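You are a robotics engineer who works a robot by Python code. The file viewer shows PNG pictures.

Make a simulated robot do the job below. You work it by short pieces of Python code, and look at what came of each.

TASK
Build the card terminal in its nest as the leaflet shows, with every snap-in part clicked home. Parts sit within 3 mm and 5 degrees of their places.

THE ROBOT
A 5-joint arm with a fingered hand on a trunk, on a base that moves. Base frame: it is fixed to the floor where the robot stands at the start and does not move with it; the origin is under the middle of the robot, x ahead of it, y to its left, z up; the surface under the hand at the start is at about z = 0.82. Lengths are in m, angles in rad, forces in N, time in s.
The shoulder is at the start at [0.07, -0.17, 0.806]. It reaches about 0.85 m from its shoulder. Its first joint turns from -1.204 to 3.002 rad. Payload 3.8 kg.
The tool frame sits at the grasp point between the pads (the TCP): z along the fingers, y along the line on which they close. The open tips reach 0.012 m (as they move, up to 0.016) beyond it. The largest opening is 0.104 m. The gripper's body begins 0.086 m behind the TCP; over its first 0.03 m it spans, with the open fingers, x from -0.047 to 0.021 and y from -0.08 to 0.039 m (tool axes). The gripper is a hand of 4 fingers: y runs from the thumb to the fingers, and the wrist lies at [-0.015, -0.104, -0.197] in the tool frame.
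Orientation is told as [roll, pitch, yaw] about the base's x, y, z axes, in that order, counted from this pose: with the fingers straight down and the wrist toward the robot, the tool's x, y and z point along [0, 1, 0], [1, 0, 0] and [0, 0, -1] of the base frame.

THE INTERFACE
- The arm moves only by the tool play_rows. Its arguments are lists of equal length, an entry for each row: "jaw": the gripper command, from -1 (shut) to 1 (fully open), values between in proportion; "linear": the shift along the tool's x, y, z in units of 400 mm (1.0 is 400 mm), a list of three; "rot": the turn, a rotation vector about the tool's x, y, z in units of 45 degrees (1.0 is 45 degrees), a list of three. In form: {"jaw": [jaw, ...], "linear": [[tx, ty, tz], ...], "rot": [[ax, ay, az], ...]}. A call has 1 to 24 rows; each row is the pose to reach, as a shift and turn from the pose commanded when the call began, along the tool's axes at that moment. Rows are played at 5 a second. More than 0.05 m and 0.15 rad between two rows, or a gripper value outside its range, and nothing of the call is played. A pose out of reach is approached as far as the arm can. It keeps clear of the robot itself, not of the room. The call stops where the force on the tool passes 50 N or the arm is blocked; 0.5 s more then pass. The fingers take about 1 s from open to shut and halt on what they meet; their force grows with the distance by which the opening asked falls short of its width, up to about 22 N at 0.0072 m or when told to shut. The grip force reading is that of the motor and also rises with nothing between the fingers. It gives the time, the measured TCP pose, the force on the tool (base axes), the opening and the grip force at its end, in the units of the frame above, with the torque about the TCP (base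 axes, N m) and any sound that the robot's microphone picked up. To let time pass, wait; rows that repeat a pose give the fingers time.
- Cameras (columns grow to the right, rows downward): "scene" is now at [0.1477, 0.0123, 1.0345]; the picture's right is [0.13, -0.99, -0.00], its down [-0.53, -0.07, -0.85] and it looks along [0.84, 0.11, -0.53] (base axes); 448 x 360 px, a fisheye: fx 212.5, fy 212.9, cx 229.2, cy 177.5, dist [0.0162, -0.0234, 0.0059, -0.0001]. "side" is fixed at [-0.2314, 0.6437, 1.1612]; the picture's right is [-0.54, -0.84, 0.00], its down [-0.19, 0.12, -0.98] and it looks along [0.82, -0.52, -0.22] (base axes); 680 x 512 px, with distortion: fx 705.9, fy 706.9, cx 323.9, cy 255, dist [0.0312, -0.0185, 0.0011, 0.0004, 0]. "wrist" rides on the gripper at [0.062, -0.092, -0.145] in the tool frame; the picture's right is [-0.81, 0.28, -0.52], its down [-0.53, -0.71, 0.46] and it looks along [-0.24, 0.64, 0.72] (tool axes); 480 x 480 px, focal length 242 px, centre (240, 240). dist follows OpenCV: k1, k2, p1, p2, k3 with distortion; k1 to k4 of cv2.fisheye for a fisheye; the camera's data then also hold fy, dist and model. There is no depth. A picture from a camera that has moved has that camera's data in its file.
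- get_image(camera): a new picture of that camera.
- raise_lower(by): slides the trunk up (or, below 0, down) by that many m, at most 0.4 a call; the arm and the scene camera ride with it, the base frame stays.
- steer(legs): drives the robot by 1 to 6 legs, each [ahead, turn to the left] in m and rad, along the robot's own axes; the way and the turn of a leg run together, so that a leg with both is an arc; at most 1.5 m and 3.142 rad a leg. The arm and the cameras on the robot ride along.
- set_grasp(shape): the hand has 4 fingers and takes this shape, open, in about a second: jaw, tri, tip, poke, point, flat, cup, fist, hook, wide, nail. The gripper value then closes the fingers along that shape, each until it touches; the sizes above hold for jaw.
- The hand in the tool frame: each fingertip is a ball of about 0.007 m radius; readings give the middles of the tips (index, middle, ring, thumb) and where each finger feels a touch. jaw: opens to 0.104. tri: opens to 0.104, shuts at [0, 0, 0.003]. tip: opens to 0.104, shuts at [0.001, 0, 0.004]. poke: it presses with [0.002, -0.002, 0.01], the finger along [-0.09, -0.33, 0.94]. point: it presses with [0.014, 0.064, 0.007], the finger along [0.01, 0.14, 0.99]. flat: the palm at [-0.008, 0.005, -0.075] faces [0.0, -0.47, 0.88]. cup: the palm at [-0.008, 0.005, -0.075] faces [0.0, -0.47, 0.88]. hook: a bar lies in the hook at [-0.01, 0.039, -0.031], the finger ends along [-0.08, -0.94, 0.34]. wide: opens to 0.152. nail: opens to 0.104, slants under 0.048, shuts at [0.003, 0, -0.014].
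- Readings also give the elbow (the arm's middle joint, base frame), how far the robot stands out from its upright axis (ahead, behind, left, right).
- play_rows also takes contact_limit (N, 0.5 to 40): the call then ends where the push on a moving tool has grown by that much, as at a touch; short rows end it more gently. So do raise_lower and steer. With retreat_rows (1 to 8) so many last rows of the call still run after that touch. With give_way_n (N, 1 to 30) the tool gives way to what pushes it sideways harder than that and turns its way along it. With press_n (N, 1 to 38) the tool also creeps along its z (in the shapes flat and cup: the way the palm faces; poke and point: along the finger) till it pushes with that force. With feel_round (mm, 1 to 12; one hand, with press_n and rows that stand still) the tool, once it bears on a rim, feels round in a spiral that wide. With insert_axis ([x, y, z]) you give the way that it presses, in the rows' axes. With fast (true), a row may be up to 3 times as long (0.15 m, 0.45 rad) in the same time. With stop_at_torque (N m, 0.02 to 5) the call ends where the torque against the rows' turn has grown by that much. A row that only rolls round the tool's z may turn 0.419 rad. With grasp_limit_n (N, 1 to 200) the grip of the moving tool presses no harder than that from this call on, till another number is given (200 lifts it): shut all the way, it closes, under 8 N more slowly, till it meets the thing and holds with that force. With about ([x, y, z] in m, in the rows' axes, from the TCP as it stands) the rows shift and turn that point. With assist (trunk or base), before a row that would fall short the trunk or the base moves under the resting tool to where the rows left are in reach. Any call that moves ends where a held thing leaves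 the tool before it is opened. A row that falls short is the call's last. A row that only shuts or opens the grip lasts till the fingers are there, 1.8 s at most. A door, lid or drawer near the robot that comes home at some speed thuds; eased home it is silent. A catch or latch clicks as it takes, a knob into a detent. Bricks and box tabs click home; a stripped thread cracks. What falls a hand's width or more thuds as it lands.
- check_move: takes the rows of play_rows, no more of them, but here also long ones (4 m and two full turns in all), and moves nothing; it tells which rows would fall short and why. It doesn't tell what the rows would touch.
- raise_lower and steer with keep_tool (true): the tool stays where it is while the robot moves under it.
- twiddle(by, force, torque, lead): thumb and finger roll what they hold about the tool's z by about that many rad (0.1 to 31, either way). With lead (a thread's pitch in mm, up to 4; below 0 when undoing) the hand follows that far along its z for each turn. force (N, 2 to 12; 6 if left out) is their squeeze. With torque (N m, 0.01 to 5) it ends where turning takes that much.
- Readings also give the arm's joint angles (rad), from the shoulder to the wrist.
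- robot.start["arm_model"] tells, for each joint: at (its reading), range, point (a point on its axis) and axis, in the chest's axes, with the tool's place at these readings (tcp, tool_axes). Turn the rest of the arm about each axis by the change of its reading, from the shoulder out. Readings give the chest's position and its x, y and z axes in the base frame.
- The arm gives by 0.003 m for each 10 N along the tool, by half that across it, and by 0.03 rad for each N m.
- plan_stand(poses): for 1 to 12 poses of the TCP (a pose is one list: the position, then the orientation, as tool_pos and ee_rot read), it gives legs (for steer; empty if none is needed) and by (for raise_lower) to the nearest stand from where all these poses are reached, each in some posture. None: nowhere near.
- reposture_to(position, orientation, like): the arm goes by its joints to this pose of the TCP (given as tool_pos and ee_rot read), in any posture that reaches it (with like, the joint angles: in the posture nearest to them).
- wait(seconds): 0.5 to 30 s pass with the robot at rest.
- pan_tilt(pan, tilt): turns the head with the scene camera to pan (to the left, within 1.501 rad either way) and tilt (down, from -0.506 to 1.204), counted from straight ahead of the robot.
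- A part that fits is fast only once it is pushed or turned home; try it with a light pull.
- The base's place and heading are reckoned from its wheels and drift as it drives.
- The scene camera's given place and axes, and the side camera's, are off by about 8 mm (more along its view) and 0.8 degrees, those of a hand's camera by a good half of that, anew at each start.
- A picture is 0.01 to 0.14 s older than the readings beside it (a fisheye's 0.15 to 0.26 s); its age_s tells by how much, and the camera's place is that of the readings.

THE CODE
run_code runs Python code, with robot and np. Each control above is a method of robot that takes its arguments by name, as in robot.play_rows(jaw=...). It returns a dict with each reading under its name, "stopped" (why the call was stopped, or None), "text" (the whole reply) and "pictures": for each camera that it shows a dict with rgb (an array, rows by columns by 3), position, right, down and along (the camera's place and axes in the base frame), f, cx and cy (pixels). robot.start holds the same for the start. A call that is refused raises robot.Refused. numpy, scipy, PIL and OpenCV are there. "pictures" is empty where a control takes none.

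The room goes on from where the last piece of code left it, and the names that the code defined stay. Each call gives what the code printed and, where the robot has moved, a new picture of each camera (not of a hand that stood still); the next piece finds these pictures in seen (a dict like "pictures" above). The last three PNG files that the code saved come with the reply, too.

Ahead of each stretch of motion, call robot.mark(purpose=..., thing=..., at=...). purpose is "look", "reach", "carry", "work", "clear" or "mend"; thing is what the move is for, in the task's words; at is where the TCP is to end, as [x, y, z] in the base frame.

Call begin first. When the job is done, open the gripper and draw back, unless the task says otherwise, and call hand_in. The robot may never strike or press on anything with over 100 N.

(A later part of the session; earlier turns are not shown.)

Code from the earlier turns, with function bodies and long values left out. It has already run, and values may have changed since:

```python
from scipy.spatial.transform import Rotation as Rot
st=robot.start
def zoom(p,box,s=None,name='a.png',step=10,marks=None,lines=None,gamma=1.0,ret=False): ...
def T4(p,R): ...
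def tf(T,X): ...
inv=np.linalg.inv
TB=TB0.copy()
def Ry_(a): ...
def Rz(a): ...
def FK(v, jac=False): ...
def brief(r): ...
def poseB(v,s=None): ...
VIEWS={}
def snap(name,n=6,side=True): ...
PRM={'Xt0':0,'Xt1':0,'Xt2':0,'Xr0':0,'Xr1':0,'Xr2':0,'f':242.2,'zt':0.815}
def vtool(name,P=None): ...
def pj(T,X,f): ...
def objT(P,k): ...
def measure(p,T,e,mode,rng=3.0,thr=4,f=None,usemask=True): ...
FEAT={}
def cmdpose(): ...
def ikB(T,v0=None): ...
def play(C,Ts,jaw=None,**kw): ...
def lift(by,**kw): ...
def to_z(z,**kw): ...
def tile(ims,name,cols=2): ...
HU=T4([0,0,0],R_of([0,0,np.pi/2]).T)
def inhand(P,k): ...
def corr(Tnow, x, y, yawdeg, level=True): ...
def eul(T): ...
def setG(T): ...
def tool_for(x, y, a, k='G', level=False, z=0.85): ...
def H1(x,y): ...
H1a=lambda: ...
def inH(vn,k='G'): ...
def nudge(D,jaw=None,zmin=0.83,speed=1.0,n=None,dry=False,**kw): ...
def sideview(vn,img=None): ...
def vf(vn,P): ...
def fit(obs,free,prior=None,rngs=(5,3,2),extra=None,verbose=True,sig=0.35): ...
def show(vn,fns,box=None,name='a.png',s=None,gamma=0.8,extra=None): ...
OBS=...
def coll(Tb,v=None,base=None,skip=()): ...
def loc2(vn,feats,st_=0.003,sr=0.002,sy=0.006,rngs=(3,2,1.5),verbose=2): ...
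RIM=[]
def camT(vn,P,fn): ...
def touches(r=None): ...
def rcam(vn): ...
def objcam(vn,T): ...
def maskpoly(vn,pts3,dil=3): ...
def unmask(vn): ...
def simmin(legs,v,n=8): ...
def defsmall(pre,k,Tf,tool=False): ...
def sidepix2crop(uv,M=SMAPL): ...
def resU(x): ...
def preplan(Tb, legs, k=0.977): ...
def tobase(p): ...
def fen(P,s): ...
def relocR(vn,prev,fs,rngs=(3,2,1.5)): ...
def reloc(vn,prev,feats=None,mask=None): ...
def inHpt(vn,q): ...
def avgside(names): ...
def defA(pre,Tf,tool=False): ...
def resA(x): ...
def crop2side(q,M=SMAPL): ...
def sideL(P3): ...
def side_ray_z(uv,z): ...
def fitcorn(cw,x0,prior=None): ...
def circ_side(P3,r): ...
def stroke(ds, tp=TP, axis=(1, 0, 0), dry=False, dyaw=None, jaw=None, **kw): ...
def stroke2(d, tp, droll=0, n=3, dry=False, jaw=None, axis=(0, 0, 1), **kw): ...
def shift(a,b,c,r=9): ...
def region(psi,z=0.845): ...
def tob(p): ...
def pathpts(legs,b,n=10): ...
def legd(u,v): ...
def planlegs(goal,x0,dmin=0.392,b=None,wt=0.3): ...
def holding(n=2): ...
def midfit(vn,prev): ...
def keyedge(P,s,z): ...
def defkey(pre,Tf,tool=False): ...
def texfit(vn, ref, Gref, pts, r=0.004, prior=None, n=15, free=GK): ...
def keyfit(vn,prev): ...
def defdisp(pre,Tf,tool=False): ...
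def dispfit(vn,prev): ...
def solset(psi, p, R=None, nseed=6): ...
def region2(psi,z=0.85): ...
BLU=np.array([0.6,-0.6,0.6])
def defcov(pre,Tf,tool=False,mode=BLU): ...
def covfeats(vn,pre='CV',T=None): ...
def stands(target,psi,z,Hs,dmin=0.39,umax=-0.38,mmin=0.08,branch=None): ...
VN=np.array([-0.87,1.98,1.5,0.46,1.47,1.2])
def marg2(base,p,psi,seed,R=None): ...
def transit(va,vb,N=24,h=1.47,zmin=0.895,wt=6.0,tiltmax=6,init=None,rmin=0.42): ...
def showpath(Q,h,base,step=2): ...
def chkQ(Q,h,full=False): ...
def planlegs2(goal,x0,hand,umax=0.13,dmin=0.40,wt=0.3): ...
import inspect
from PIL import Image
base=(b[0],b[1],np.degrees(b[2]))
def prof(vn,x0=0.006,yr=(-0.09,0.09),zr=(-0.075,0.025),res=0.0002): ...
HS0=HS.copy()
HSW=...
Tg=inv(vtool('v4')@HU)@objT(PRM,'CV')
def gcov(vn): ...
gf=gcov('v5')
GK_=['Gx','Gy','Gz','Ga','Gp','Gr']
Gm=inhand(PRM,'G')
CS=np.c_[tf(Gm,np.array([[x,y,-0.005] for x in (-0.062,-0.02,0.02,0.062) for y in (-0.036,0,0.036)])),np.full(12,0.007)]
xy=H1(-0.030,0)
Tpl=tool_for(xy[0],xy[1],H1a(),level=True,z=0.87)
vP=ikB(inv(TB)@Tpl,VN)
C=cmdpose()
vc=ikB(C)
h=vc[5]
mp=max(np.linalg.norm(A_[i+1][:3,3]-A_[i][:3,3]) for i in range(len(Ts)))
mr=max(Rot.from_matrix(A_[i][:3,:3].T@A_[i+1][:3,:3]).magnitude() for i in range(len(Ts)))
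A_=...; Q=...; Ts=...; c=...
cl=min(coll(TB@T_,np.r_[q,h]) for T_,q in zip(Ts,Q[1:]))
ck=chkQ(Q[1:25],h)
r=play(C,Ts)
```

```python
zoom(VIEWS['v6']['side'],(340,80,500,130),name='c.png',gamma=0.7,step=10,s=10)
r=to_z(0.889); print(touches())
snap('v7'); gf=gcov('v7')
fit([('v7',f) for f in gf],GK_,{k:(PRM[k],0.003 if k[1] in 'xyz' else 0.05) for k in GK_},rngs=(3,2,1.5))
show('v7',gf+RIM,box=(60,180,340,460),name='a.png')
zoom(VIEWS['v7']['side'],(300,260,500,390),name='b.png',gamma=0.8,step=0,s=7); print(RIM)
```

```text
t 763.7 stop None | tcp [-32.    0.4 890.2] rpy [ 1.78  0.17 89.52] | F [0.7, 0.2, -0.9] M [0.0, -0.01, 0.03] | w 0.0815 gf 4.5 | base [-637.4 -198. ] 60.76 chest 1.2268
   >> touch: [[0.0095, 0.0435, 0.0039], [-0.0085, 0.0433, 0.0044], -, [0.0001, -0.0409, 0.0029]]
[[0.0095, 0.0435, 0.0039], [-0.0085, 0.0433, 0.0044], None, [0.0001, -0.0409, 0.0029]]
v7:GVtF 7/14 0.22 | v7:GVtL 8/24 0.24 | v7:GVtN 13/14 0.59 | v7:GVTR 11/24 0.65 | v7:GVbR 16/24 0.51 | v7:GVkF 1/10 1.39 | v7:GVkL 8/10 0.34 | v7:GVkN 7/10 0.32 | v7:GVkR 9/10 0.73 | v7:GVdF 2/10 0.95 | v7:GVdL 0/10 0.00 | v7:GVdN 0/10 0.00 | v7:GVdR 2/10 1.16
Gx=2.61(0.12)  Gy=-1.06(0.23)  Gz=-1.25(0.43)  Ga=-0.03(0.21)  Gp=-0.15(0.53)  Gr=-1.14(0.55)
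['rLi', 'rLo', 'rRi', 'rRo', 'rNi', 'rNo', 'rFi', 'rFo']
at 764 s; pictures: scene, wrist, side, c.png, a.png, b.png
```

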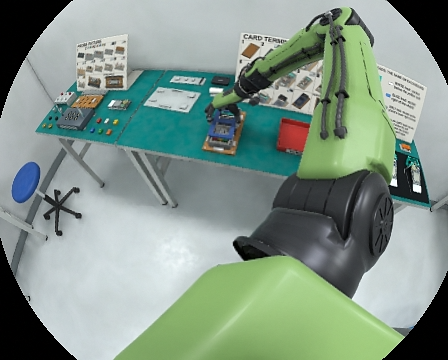

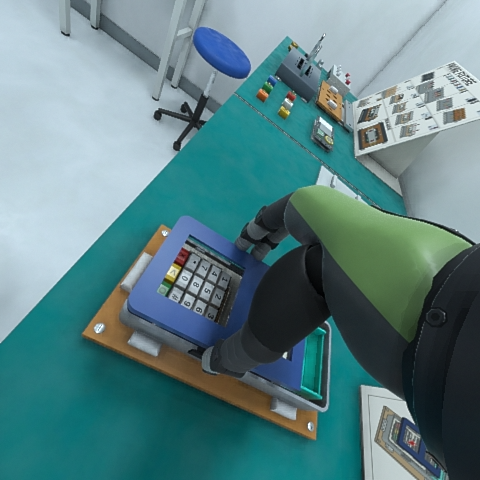

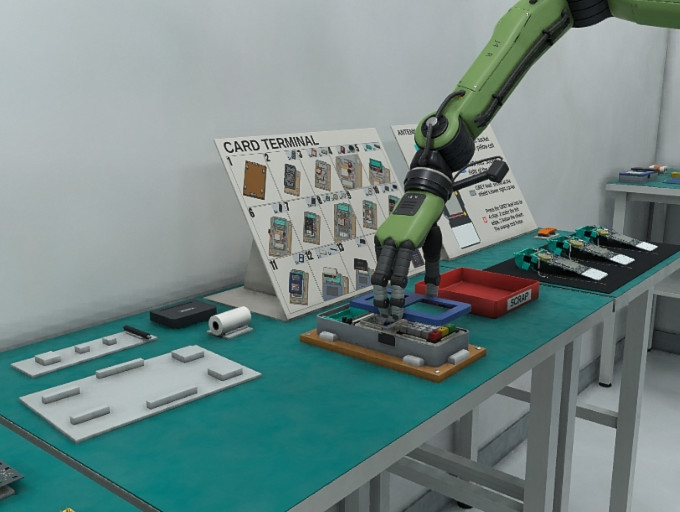

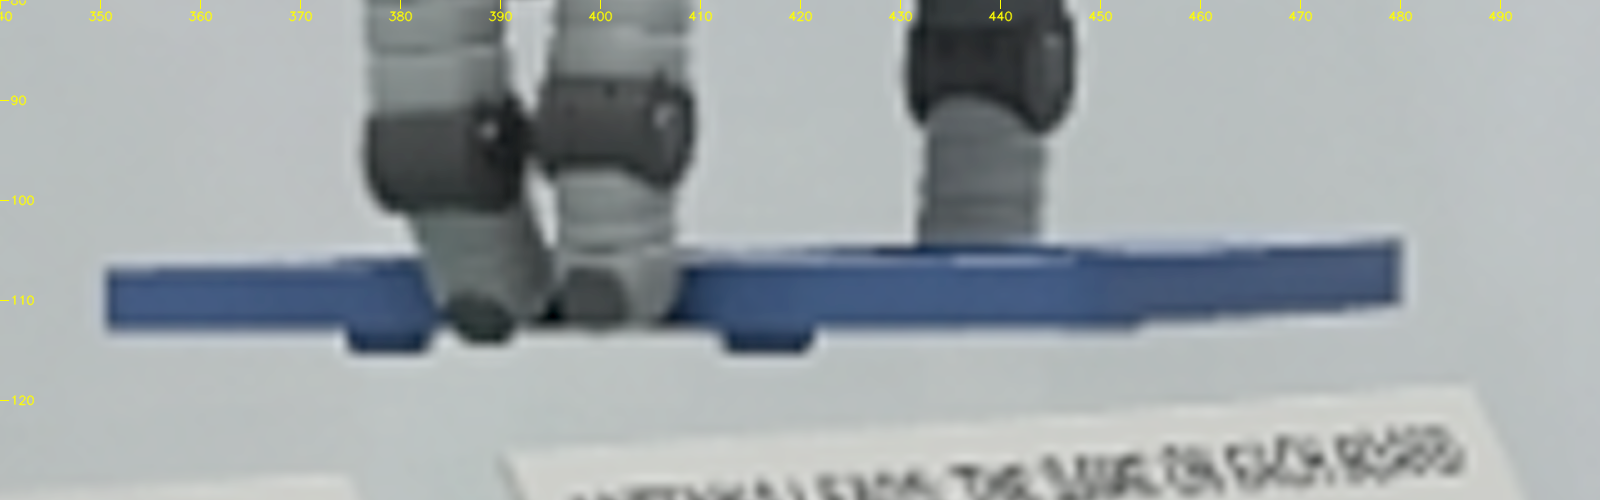

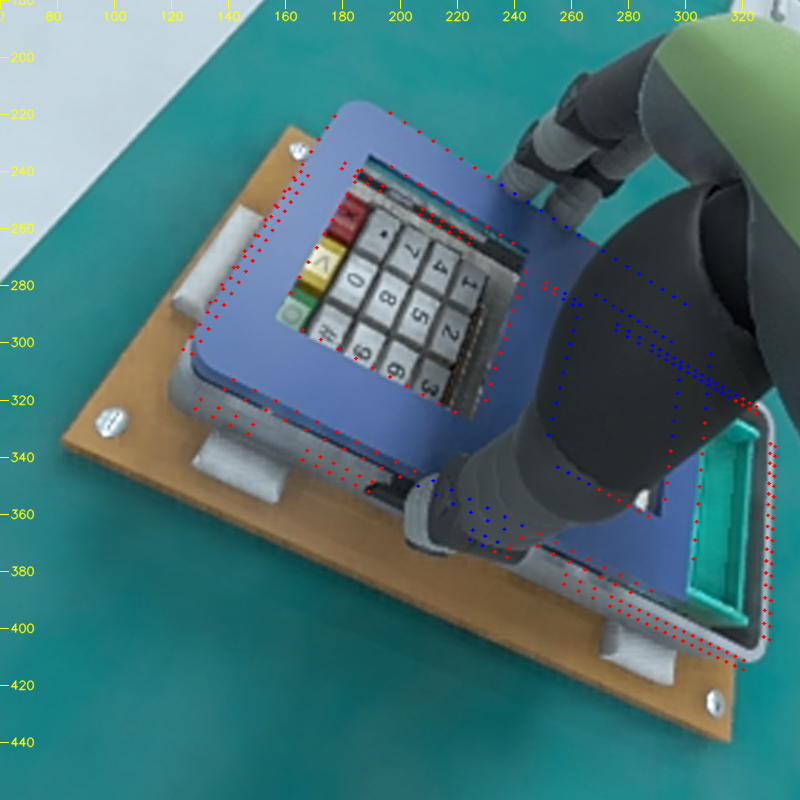

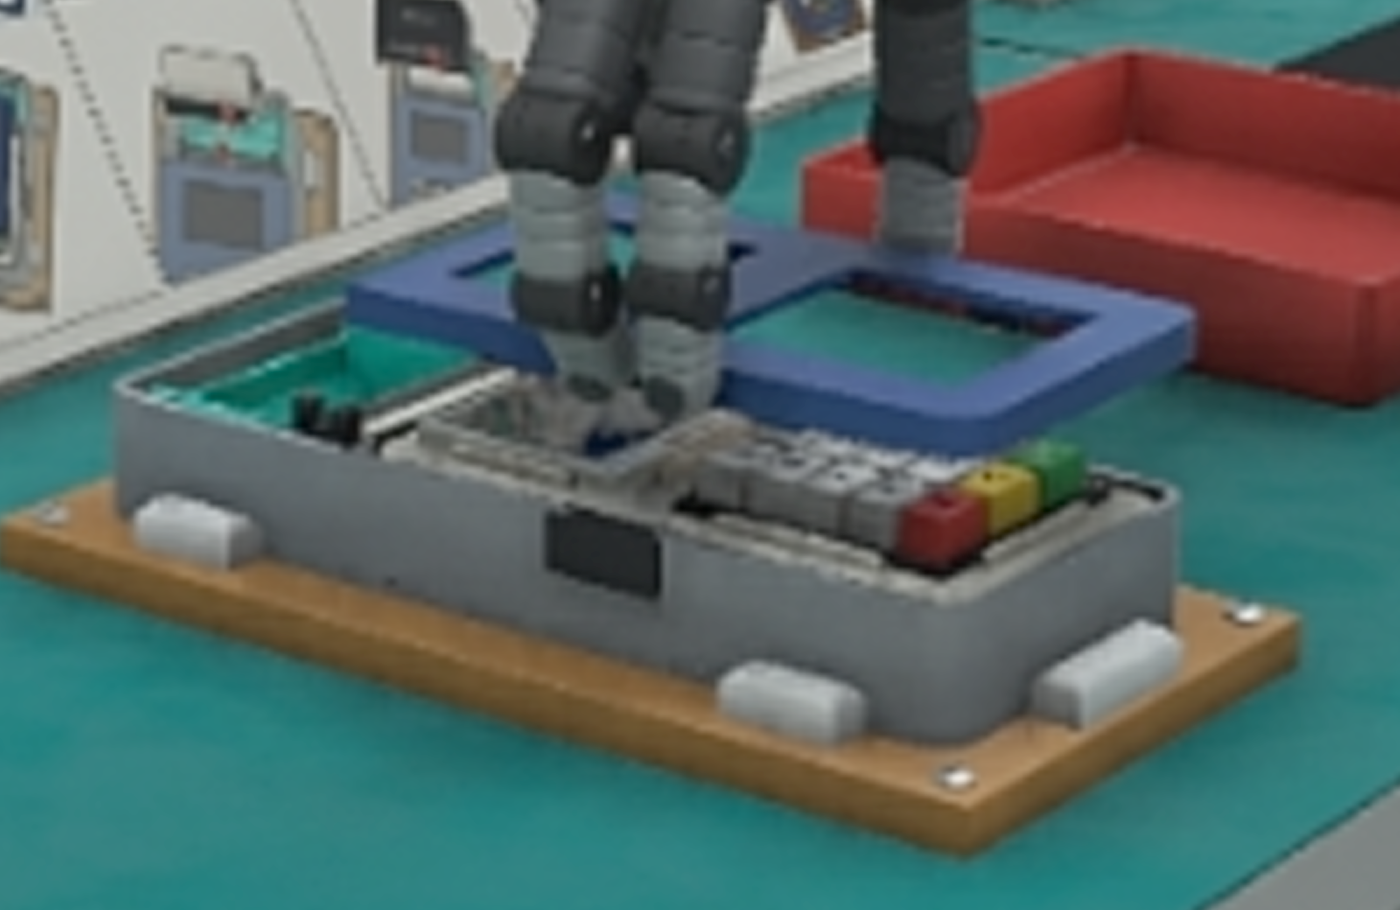

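```python
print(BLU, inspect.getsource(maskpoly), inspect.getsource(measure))
for s in 'FLNR':
    for w in 'kd':
        F=FEAT['GV'+w+s]; FEAT['GV'+w.upper()+s]=(F[0],-np.array(BLU),8,'tool')
ca=objcam('v7',vtool('v7')@inhand(PRM,'G'))['position']; print(ca)
gf2=['GVtF','GVtL','GVtN','GVKN','GVKR','GVDN','GVDR']
setG(T4([0.00208,0.0007,-0.00283],Rz(np.radians(-0.04))@Ry_(np.radians(-1.7))))
G0={k:PRM[k] for k in GK_}
for vn in ['v5','v6','v7']:
    PRM.update(G0)
    fit([(vn,f) for f in gf2+['GVTR']],GK_,{k:(G0[k],0.0007 if k[1] in 'xyz' else 0.015) for k in GK_},rngs=(2,1.5))
tile([show(vn,gf2+['GVTR'],box=(110,200,320,400),name=None,s=4) for vn in ['v5','v6','v7']],'a.png')
```

```text
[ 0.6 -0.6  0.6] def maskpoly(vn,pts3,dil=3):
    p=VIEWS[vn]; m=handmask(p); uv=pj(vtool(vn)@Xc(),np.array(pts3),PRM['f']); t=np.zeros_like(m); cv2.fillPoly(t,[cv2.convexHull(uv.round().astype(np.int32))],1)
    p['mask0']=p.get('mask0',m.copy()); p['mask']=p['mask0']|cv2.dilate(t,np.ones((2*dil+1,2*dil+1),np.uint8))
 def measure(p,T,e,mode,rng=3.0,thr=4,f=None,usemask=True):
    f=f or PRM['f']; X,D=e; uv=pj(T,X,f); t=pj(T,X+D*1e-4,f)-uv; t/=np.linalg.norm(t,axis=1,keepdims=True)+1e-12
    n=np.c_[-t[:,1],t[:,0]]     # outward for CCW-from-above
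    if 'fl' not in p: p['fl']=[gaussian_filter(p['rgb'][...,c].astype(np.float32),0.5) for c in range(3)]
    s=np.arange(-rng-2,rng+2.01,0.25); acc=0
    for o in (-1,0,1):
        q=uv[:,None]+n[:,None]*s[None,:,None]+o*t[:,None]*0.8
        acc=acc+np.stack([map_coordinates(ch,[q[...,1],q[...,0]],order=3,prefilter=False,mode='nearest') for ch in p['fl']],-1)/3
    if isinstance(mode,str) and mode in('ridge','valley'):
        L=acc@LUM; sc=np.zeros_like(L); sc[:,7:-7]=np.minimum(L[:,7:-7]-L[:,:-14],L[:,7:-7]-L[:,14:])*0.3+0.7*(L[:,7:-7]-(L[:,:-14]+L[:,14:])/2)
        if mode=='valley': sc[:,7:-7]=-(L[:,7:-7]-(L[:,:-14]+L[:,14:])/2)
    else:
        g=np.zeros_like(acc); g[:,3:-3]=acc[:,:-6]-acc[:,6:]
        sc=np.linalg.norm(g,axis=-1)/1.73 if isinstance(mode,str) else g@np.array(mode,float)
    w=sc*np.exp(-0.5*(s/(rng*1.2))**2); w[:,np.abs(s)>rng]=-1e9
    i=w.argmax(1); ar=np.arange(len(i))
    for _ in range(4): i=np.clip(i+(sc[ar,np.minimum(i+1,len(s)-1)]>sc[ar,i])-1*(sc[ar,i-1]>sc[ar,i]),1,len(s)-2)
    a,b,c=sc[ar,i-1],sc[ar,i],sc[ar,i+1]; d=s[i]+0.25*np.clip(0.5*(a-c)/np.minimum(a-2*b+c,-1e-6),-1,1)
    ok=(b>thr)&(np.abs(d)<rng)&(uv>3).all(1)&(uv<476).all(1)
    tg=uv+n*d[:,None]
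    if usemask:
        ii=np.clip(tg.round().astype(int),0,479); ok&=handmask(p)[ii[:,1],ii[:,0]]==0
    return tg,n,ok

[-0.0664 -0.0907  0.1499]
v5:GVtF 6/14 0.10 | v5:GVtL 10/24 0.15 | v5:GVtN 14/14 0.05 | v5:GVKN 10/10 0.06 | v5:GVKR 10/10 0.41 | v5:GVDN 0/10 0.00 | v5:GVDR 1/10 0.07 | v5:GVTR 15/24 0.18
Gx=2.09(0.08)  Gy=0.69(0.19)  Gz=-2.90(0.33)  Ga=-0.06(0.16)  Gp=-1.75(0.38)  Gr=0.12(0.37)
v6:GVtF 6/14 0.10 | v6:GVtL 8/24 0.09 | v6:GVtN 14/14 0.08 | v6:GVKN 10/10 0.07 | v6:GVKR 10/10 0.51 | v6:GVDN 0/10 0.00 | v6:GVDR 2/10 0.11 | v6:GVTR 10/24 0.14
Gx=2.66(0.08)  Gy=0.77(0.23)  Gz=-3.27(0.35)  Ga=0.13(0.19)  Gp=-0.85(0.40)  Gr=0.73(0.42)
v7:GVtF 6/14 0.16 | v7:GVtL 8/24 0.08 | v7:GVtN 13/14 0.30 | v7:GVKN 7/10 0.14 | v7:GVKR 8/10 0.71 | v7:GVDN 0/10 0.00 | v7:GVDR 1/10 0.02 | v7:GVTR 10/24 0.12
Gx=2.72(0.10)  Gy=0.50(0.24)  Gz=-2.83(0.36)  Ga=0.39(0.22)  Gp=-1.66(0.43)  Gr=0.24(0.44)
at 764 s; pictures: a.png
```

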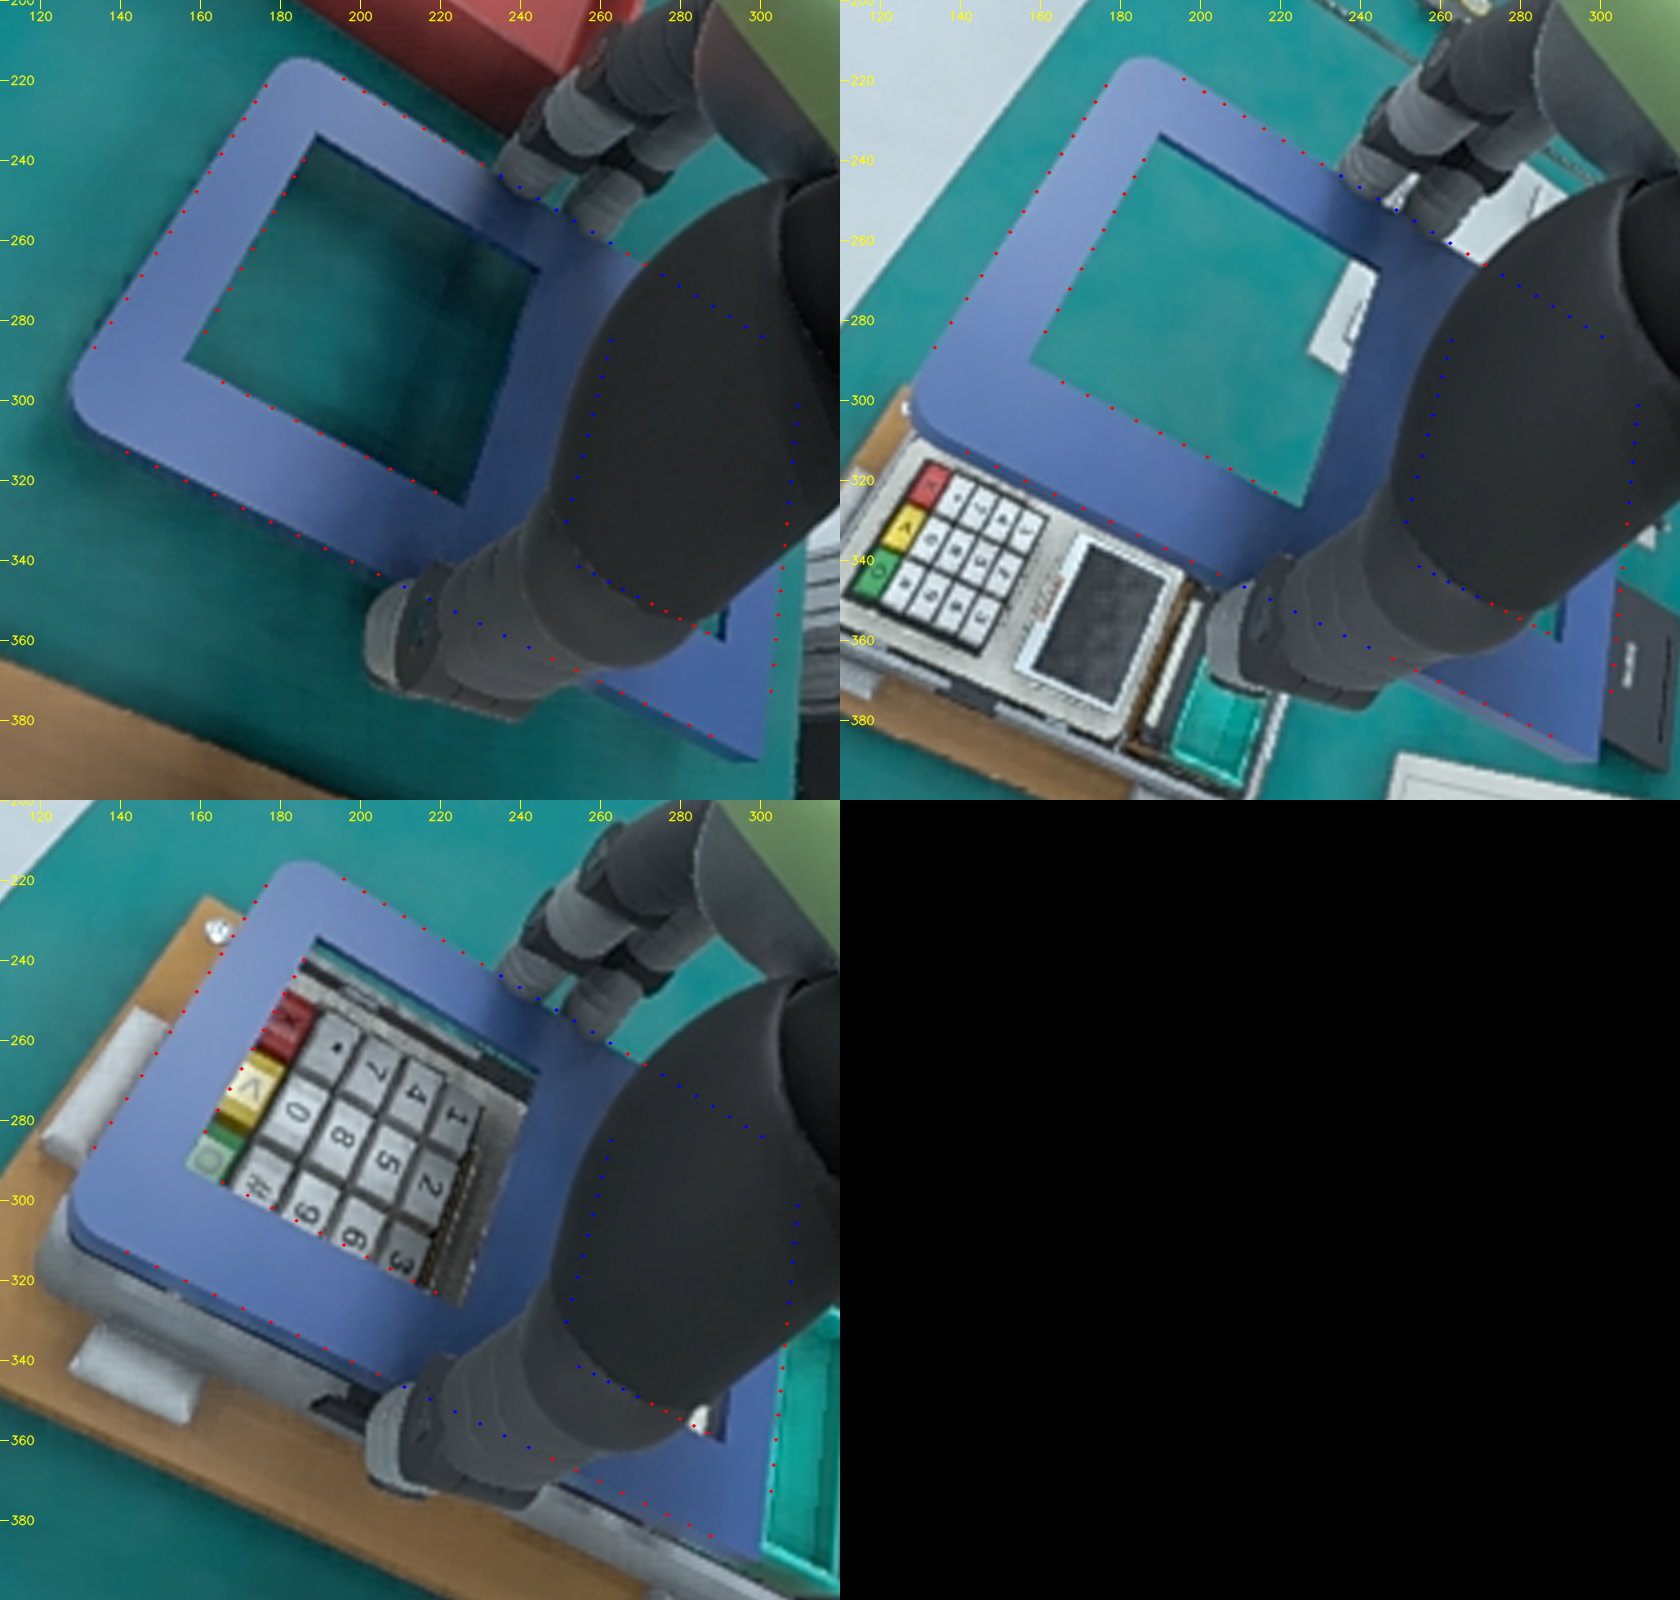

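```python
CM=np.array([[x,y,z] for x in (-0.069,0.069) for y in (-0.043,0.043) for z in (0,-0.009)])
def covloc(vn,fs=['nN','nR','nF','sNR','sNL','sFR','rFo','rFi','rRo','rRi'],prev=None):
    maskpoly(vn,tf(vtool(vn)@inhand(PRM,'G'),CM),dil=2)
    if prev: relocR(vn,prev,fs)
    else: loc2(vn,fs,rngs=(4,3,2,1.5))
    im=show(vn,fs,box=(60,200,340,460),name=None); unmask(vn); return im
im=covloc('v7')
sv=sideview('v7')
for s in 'FLNR':
    F=FEAT['GVb'+s]; FEAT['GVB'+s]=(F[0],np.array(BLU),8,'tool')
sf=['GVtF','GVtR','GVBL','GVBN']
fit([('v7',f) for f in gf2+['GVTR']]+[(sv,f) for f in sf],GK_,{k:(PRM[k],0.001 if k[1] in 'xyz' else 0.02) for k in GK_},rngs=(3,2,1.5))
Image.fromarray(im).save('a.png'); show(sv,sf+['rLo','rNo'],name='b.png')
print(inH('v7'))
```

```text
v7:nN 20/20 0.18 | v7:nR 29/30 0.41 | v7:nF 4/20 0.61 | v7:sNR 3/10 0.92 | v7:sNL 4/10 0.62 | v7:sFR 10/10 0.80 | v7:rFo 18/18 0.36 | v7:rFi 18/18 0.24 | v7:rRo 18/33 1.65 | v7:rRi 0/33 0.00
v7.t0=0.49(0.18)  v7.t1=-2.74(0.14)  v7.t2=0.44(0.24)  v7.r0=0.01(0.11)  v7.r1=-0.03(0.11)  v7.r2=0.54(0.07)
v7:GVtF 7/14 0.52 | v7:GVtL 8/24 0.12 | v7:GVtN 13/14 0.29 | v7:GVKN 7/10 0.22 | v7:GVKR 8/10 0.71 | v7:GVDN 0/10 0.00 | v7:GVDR 1/10 0.14 | v7:GVTR 10/24 0.13 | v7s:GVtF 12/14 0.45 | v7s:GVtR 18/24 0.53 | v7s:GVBL 6/24 0.78 | v7s:GVBN 12/14 0.98
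Gx=2.71(0.10)  Gy=0.28(0.13)  Gz=-2.51(0.12)  Ga=0.57(0.18)  Gp=-1.10(0.12)  Gr=-0.34(0.18)
part in housing frame [-28.83  -2.32  58.54] mm [-0.48  0.64  1.06] deg
[[ 0.9999 -0.0109  0.0111 -0.0289]
 [ 0.0108  0.9999  0.0085 -0.0021]
 [-0.0112 -0.0084  0.9999  0.888 ]
 [ 0.      0.      0.      1.    ]]
at 764 s; pictures: a.png, b.png
```

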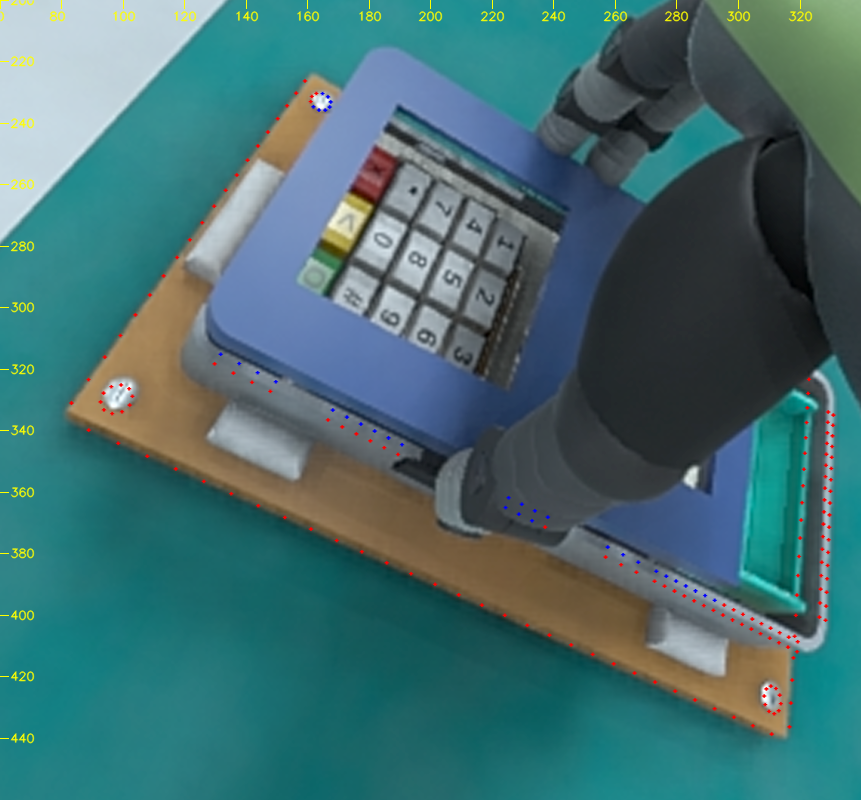

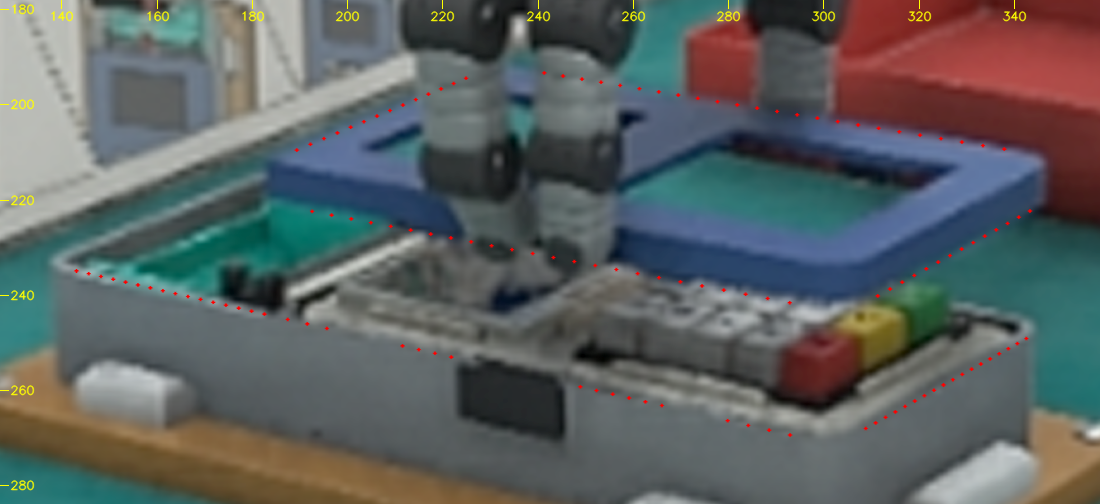

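```python
CF=['nN','nR','nF','sNR','sNL','sFR','rFo','rFi']
covloc('v7',CF,prev='v7')
fit([('v7',f) for f in gf2+['GVTR']]+[(sv,f) for f in sf],GK_,{k:(PRM[k],0.001 if k[1] in 'xyz' else 0.02) for k in GK_},rngs=(2,1.5))
Tc=inH('v7'); xy=H1(-0.030,0); D=corr(Tc,xy[0],xy[1],H1a(),level=True); print(nudge(D,dry=True))
```

```text
v7:nN 20/20 0.14 | v7:nR 29/30 0.34 | v7:nF 4/20 0.46 | v7:sNR 5/10 1.07 | v7:sNL 4/10 0.43 | v7:sFR 8/10 0.84 | v7:rFo 18/18 0.36 | v7:rFi 18/18 0.27
v7.t0=0.42(0.18)  v7.t1=-2.64(0.14)  v7.t2=0.42(0.23)  v7.r0=-0.01(0.11)  v7.r1=-0.07(0.11)  v7.r2=0.71(0.07)
v7:GVtF 7/14 0.50 | v7:GVtL 8/24 0.11 | v7:GVtN 13/14 0.30 | v7:GVKN 7/10 0.22 | v7:GVKR 8/10 0.71 | v7:GVDN 0/10 0.00 | v7:GVDR 1/10 0.13 | v7:GVTR 10/24 0.12 | v7s:GVtF 12/14 0.46 | v7s:GVtR 18/24 0.55 | v7s:GVBL 6/24 0.79 | v7s:GVBN 12/14 0.92
Gx=2.70(0.10)  Gy=0.25(0.13)  Gz=-2.47(0.11)  Ga=0.55(0.18)  Gp=-1.10(0.12)  Gr=-0.35(0.18)
part in housing frame [-28.9   -2.24  58.55] mm [-0.52  0.61  1.21] deg
nudge mm [-1.06  2.29 -0.61] chest off 0.6
-0.0006052849935054283
at 764 s; pictures: scene, wrist, side
```

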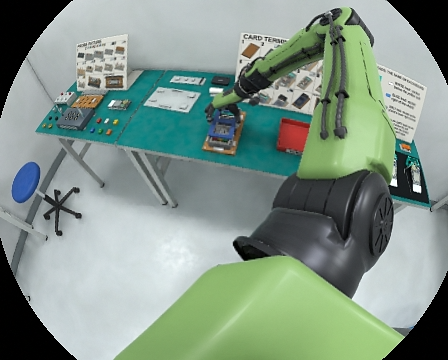

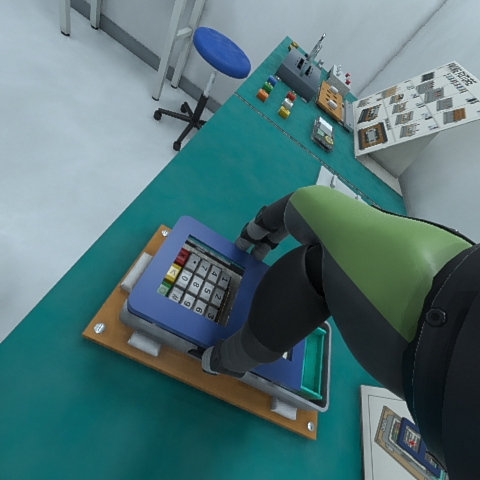

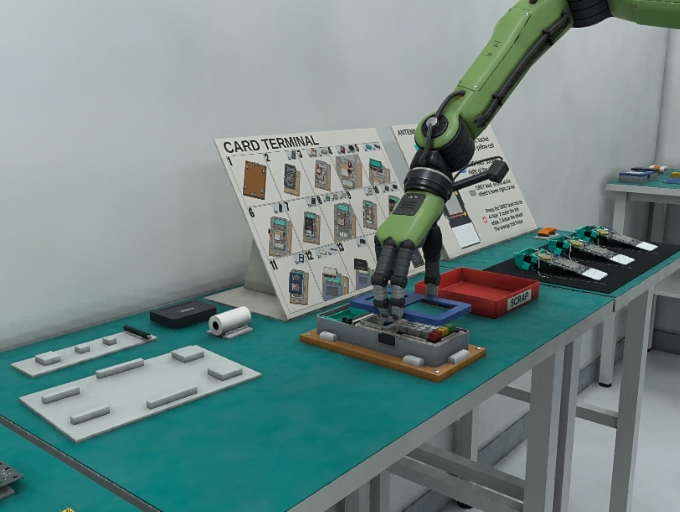

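```python
r=nudge(D); r=lift(-0.016,contact_limit=3); print(touches())
def covmeas(vn,prev):
    snap(vn); covloc(vn,CF,prev=prev); sv=sideview(vn)
    fit([(vn,f) for f in gf2+['GVTR']]+[(sv,f) for f in sf],GK_,{k:(PRM[k],0.0007 if k[1] in 'xyz' else 0.012) for k in GK_},rngs=(2,1.5))
    im=covloc(vn,CF,prev=vn); Tc=inH(vn)
    show(vn,gf2+['GVTR']+CF,box=(60,180,350,460),name='a.png'); show(sv,sf+['rLo','rNo'],name='b.png',box=(125,170,360,310),s=7); return Tc
Tc=covmeas('v8','v7')
```

```text
nudge mm [-1.06  2.29 -0.61] chest off 0.6
t 764.2 stop None | tcp [-33.2   1.  891.6] rpy [ 1.32 -0.4  88.48] | F [0.2, 0.7, 0.2] M [0.0, 0.03, 0.02] | w 0.0815 gf 4.8 | base [-637.4 -198.1] 60.76 chest 1.2277
   >> touch: [[0.0087, 0.043, 0.0039], [-0.0076, 0.0419, 0.0037], -, [0.0006, -0.0414, 0.0019]]
   >> joints allow a turn about the tool's z of: [0.0, 0.0]
t 765.7 stop None | tcp [-32.6   2.4 875. ] rpy [ 1.32 -0.4  88.48] | F [0.0, -0.5, -1.3] M [0.02, 0.0, -0.03] | w 0.0815 gf 5.0 | base [-637.4 -198.1] 60.77 chest 1.2116
   >> touch: [[0.0085, 0.043, 0.0044], [-0.0087, 0.0427, 0.0039], -, [-0.0007, -0.0416, 0.0029]]
[[0.0085, 0.043, 0.0044], [-0.0087, 0.0427, 0.0039], None, [-0.0007, -0.0416, 0.0029]]
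v8:nN 20/20 0.13 | v8:nR 27/30 0.28 | v8:nF 7/20 0.38 | v8:sNR 3/10 0.68 | v8:sNL 5/10 0.48 | v8:sFR 7/10 0.87 | v8:rFo 13/18 0.44 | v8:rFi 15/18 0.22
v8.t0=-0.25(0.14)  v8.t1=-2.45(0.11)  v8.t2=-0.43(0.23)  v8.r0=-0.04(0.11)  v8.r1=-0.12(0.11)  v8.r2=0.72(0.07)
v8:GVtF 6/14 0.17 | v8:GVtL 9/24 0.36 | v8:GVtN 12/14 0.40 | v8:GVKN 10/10 0.18 | v8:GVKR 3/10 0.66 | v8:GVDN 0/10 0.00 | v8:GVDR 2/10 0.07 | v8:GVTR 10/24 0.14 | v8s:GVtF 10/14 0.67 | v8s:GVtR 21/24 0.44 | v8s:GVBL 18/24 0.72 | v8s:GVBN 4/14 0.55
Gx=2.58(0.09)  Gy=0.26(0.12)  Gz=-2.76(0.10)  Ga=0.38(0.16)  Gp=-1.13(0.12)  Gr=0.05(0.15)
v8:nN 20/20 0.13 | v8:nR 27/30 0.30 | v8:nF 7/20 0.36 | v8:sNR 3/10 0.68 | v8:sNL 5/10 0.41 | v8:sFR 7/10 0.86 | v8:rFo 13/18 0.43 | v8:rFi 15/18 0.23
v8.t0=-0.30(0.14)  v8.t1=-2.42(0.11)  v8.t2=-0.53(0.23)  v8.r0=-0.07(0.11)  v8.r1=-0.17(0.10)  v8.r2=0.72(0.07)
part in housing frame [-30.32  -0.04  42.15] mm [0.4  0.02 0.02] deg
at 766 s; pictures: scene, wrist, side, a.png, b.png
```

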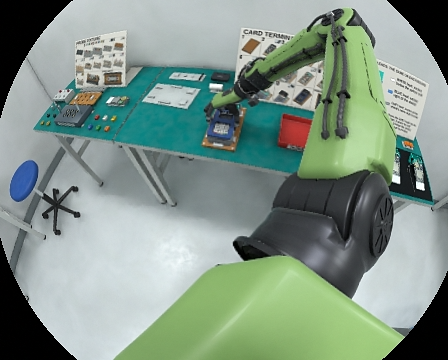

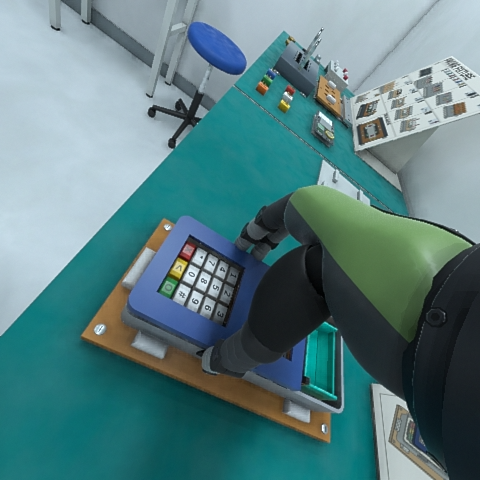

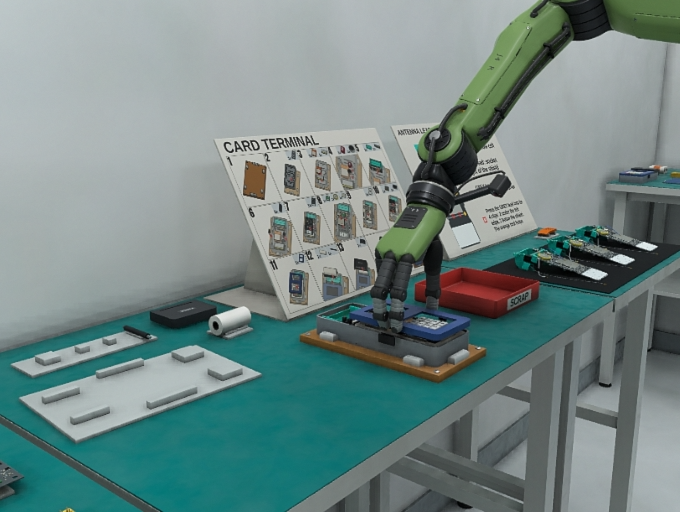

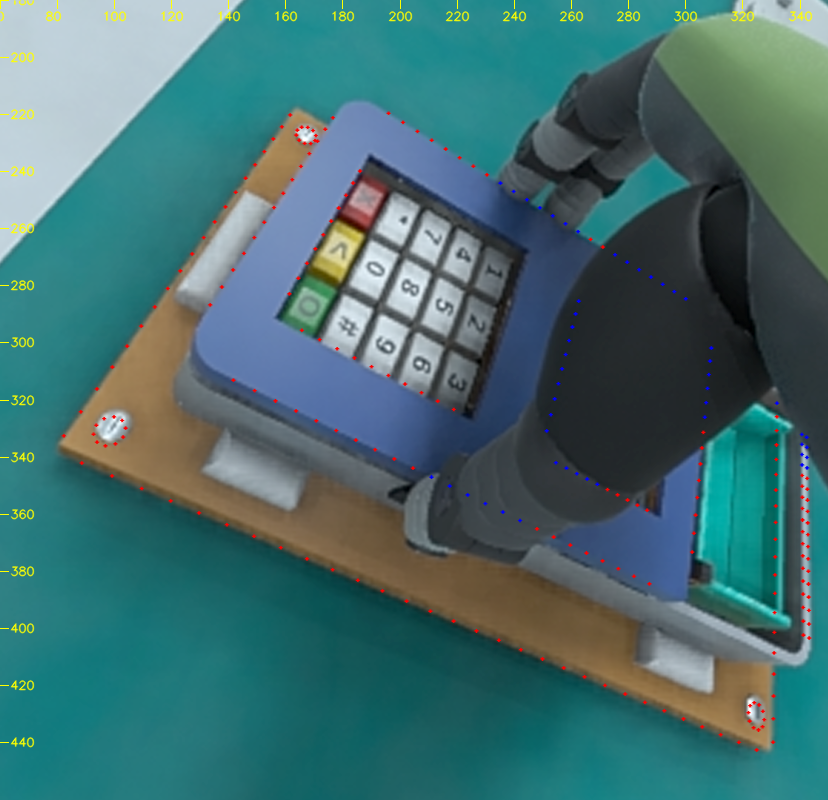

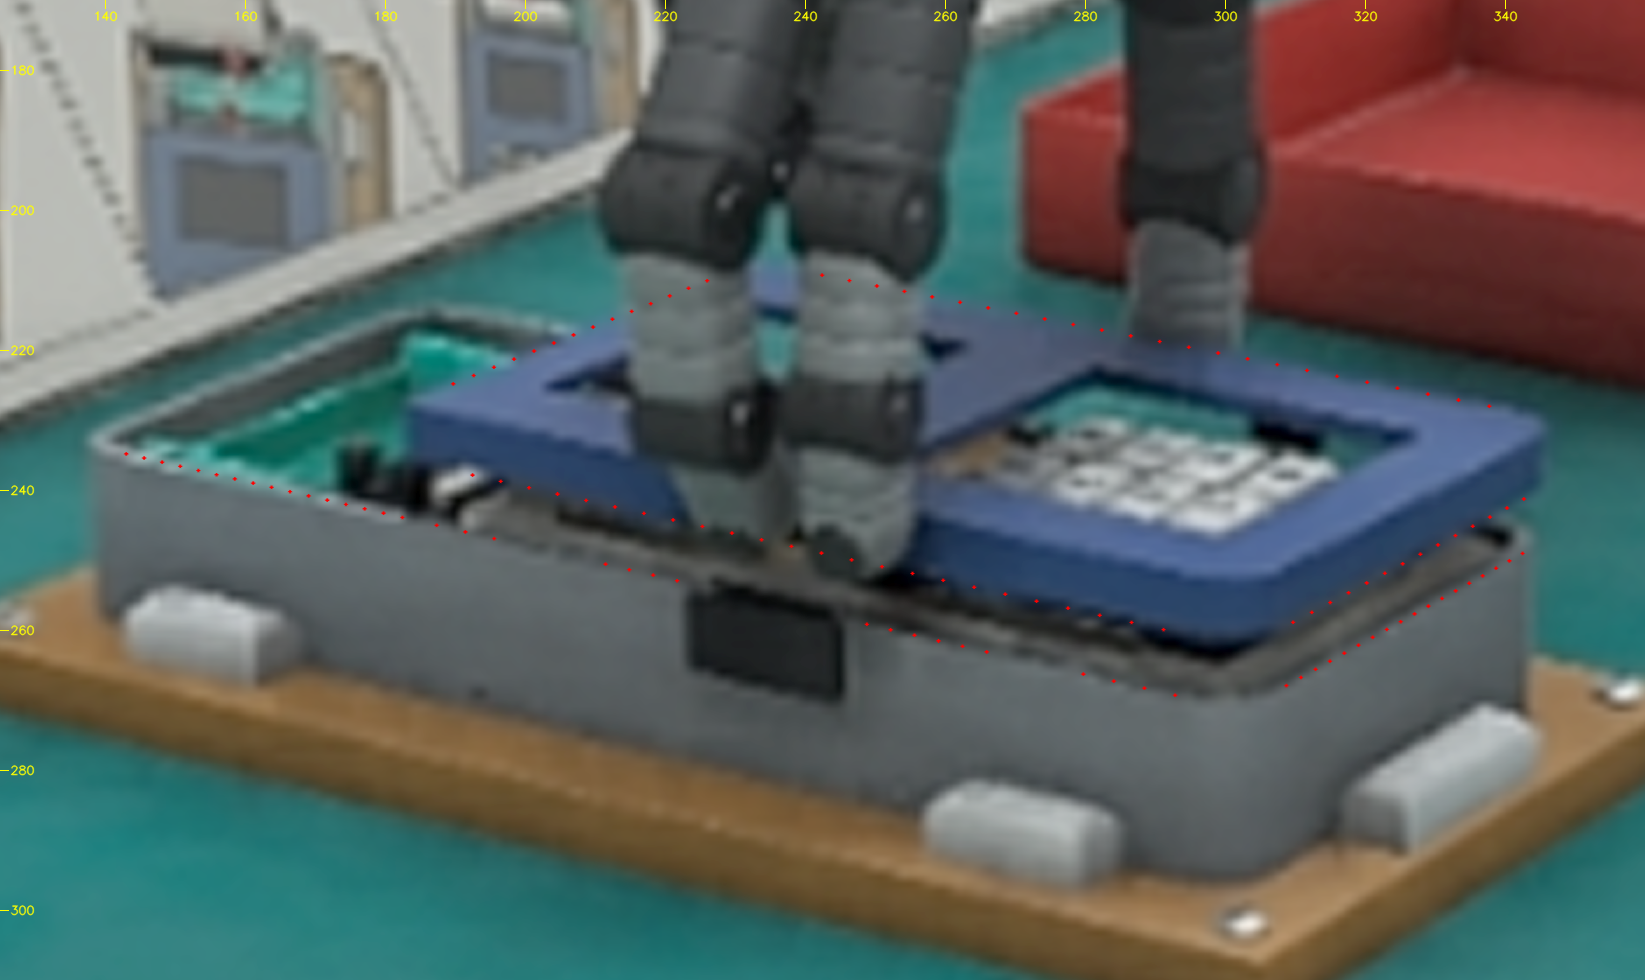

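```python
def rrect(x0,x1,hw,rN,rF,z,n=10):
    pts=[]
    for (cx,cy,r,a0) in [(x1-rF,hw-rF,rF,0),(x0+rN,hw-rN,rN,90),(x0+rN,-hw+rN,rN,180),(x1-rF,-hw+rF,rF,270)]:
        for a in np.radians(np.linspace(a0,a0+90,n)): pts.append([cx+r*np.cos(a),cy+r*np.sin(a),z])
    return np.array(pts+pts[:1])
HT=T4([PRM['H1x'],PRM['H1y'],PRM['Nz']],Rz(PRM['H1a']))
print({k:round(PRM[k]*1000,2) for k in PRM if k.startswith('H')})
def overl(vn,Tc,rr=0.008,box=None,s=14,gamma=0.8):
    cT=camT(vn,PRM,'nN'); f=vf(vn,PRM); L=[]
    for z in (0.026,0.004): L.append((pj(cT,tf(HT,rrect(-0.098,0.098,0.042,rr,rr,z)),f),(255,255,0)))
    for z in (0,-0.008): L.append((pj(cT,tf(Tc,rrect(-0.068,0.068,0.042,rr,0.0002,z)),f),(255,0,0)))
    return zoom(VIEWS[vn],box,s,None,10,lines=L,gamma=gamma,ret=True)
tile([overl('v8s',Tc,box=(290,220,350,300),s=11),overl('v8',Tc,box=(110,270,170,350),s=11)],'a.png')
tile([overl('v8s',Tc,box=(130,205,210,270),s=10),overl('v8',Tc,box=(270,360,350,425),s=10)],'b.png')
```

```text
{'H0x': np.float64(-10.91), 'H0y': np.float64(194.57), 'H0a': np.float64(1615.8), 'HL': np.float64(193.59), 'HW': np.float64(81.57), 'HH': np.float64(25.9), 'Hwi': np.float64(1.37), 'Hwo': 1.2, 'H1x': np.float64(-0.01), 'H1y': np.float64(-0.01), 'H1a': np.float64(-7.65)}
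at 766 s; pictures: a.png, b.png
```

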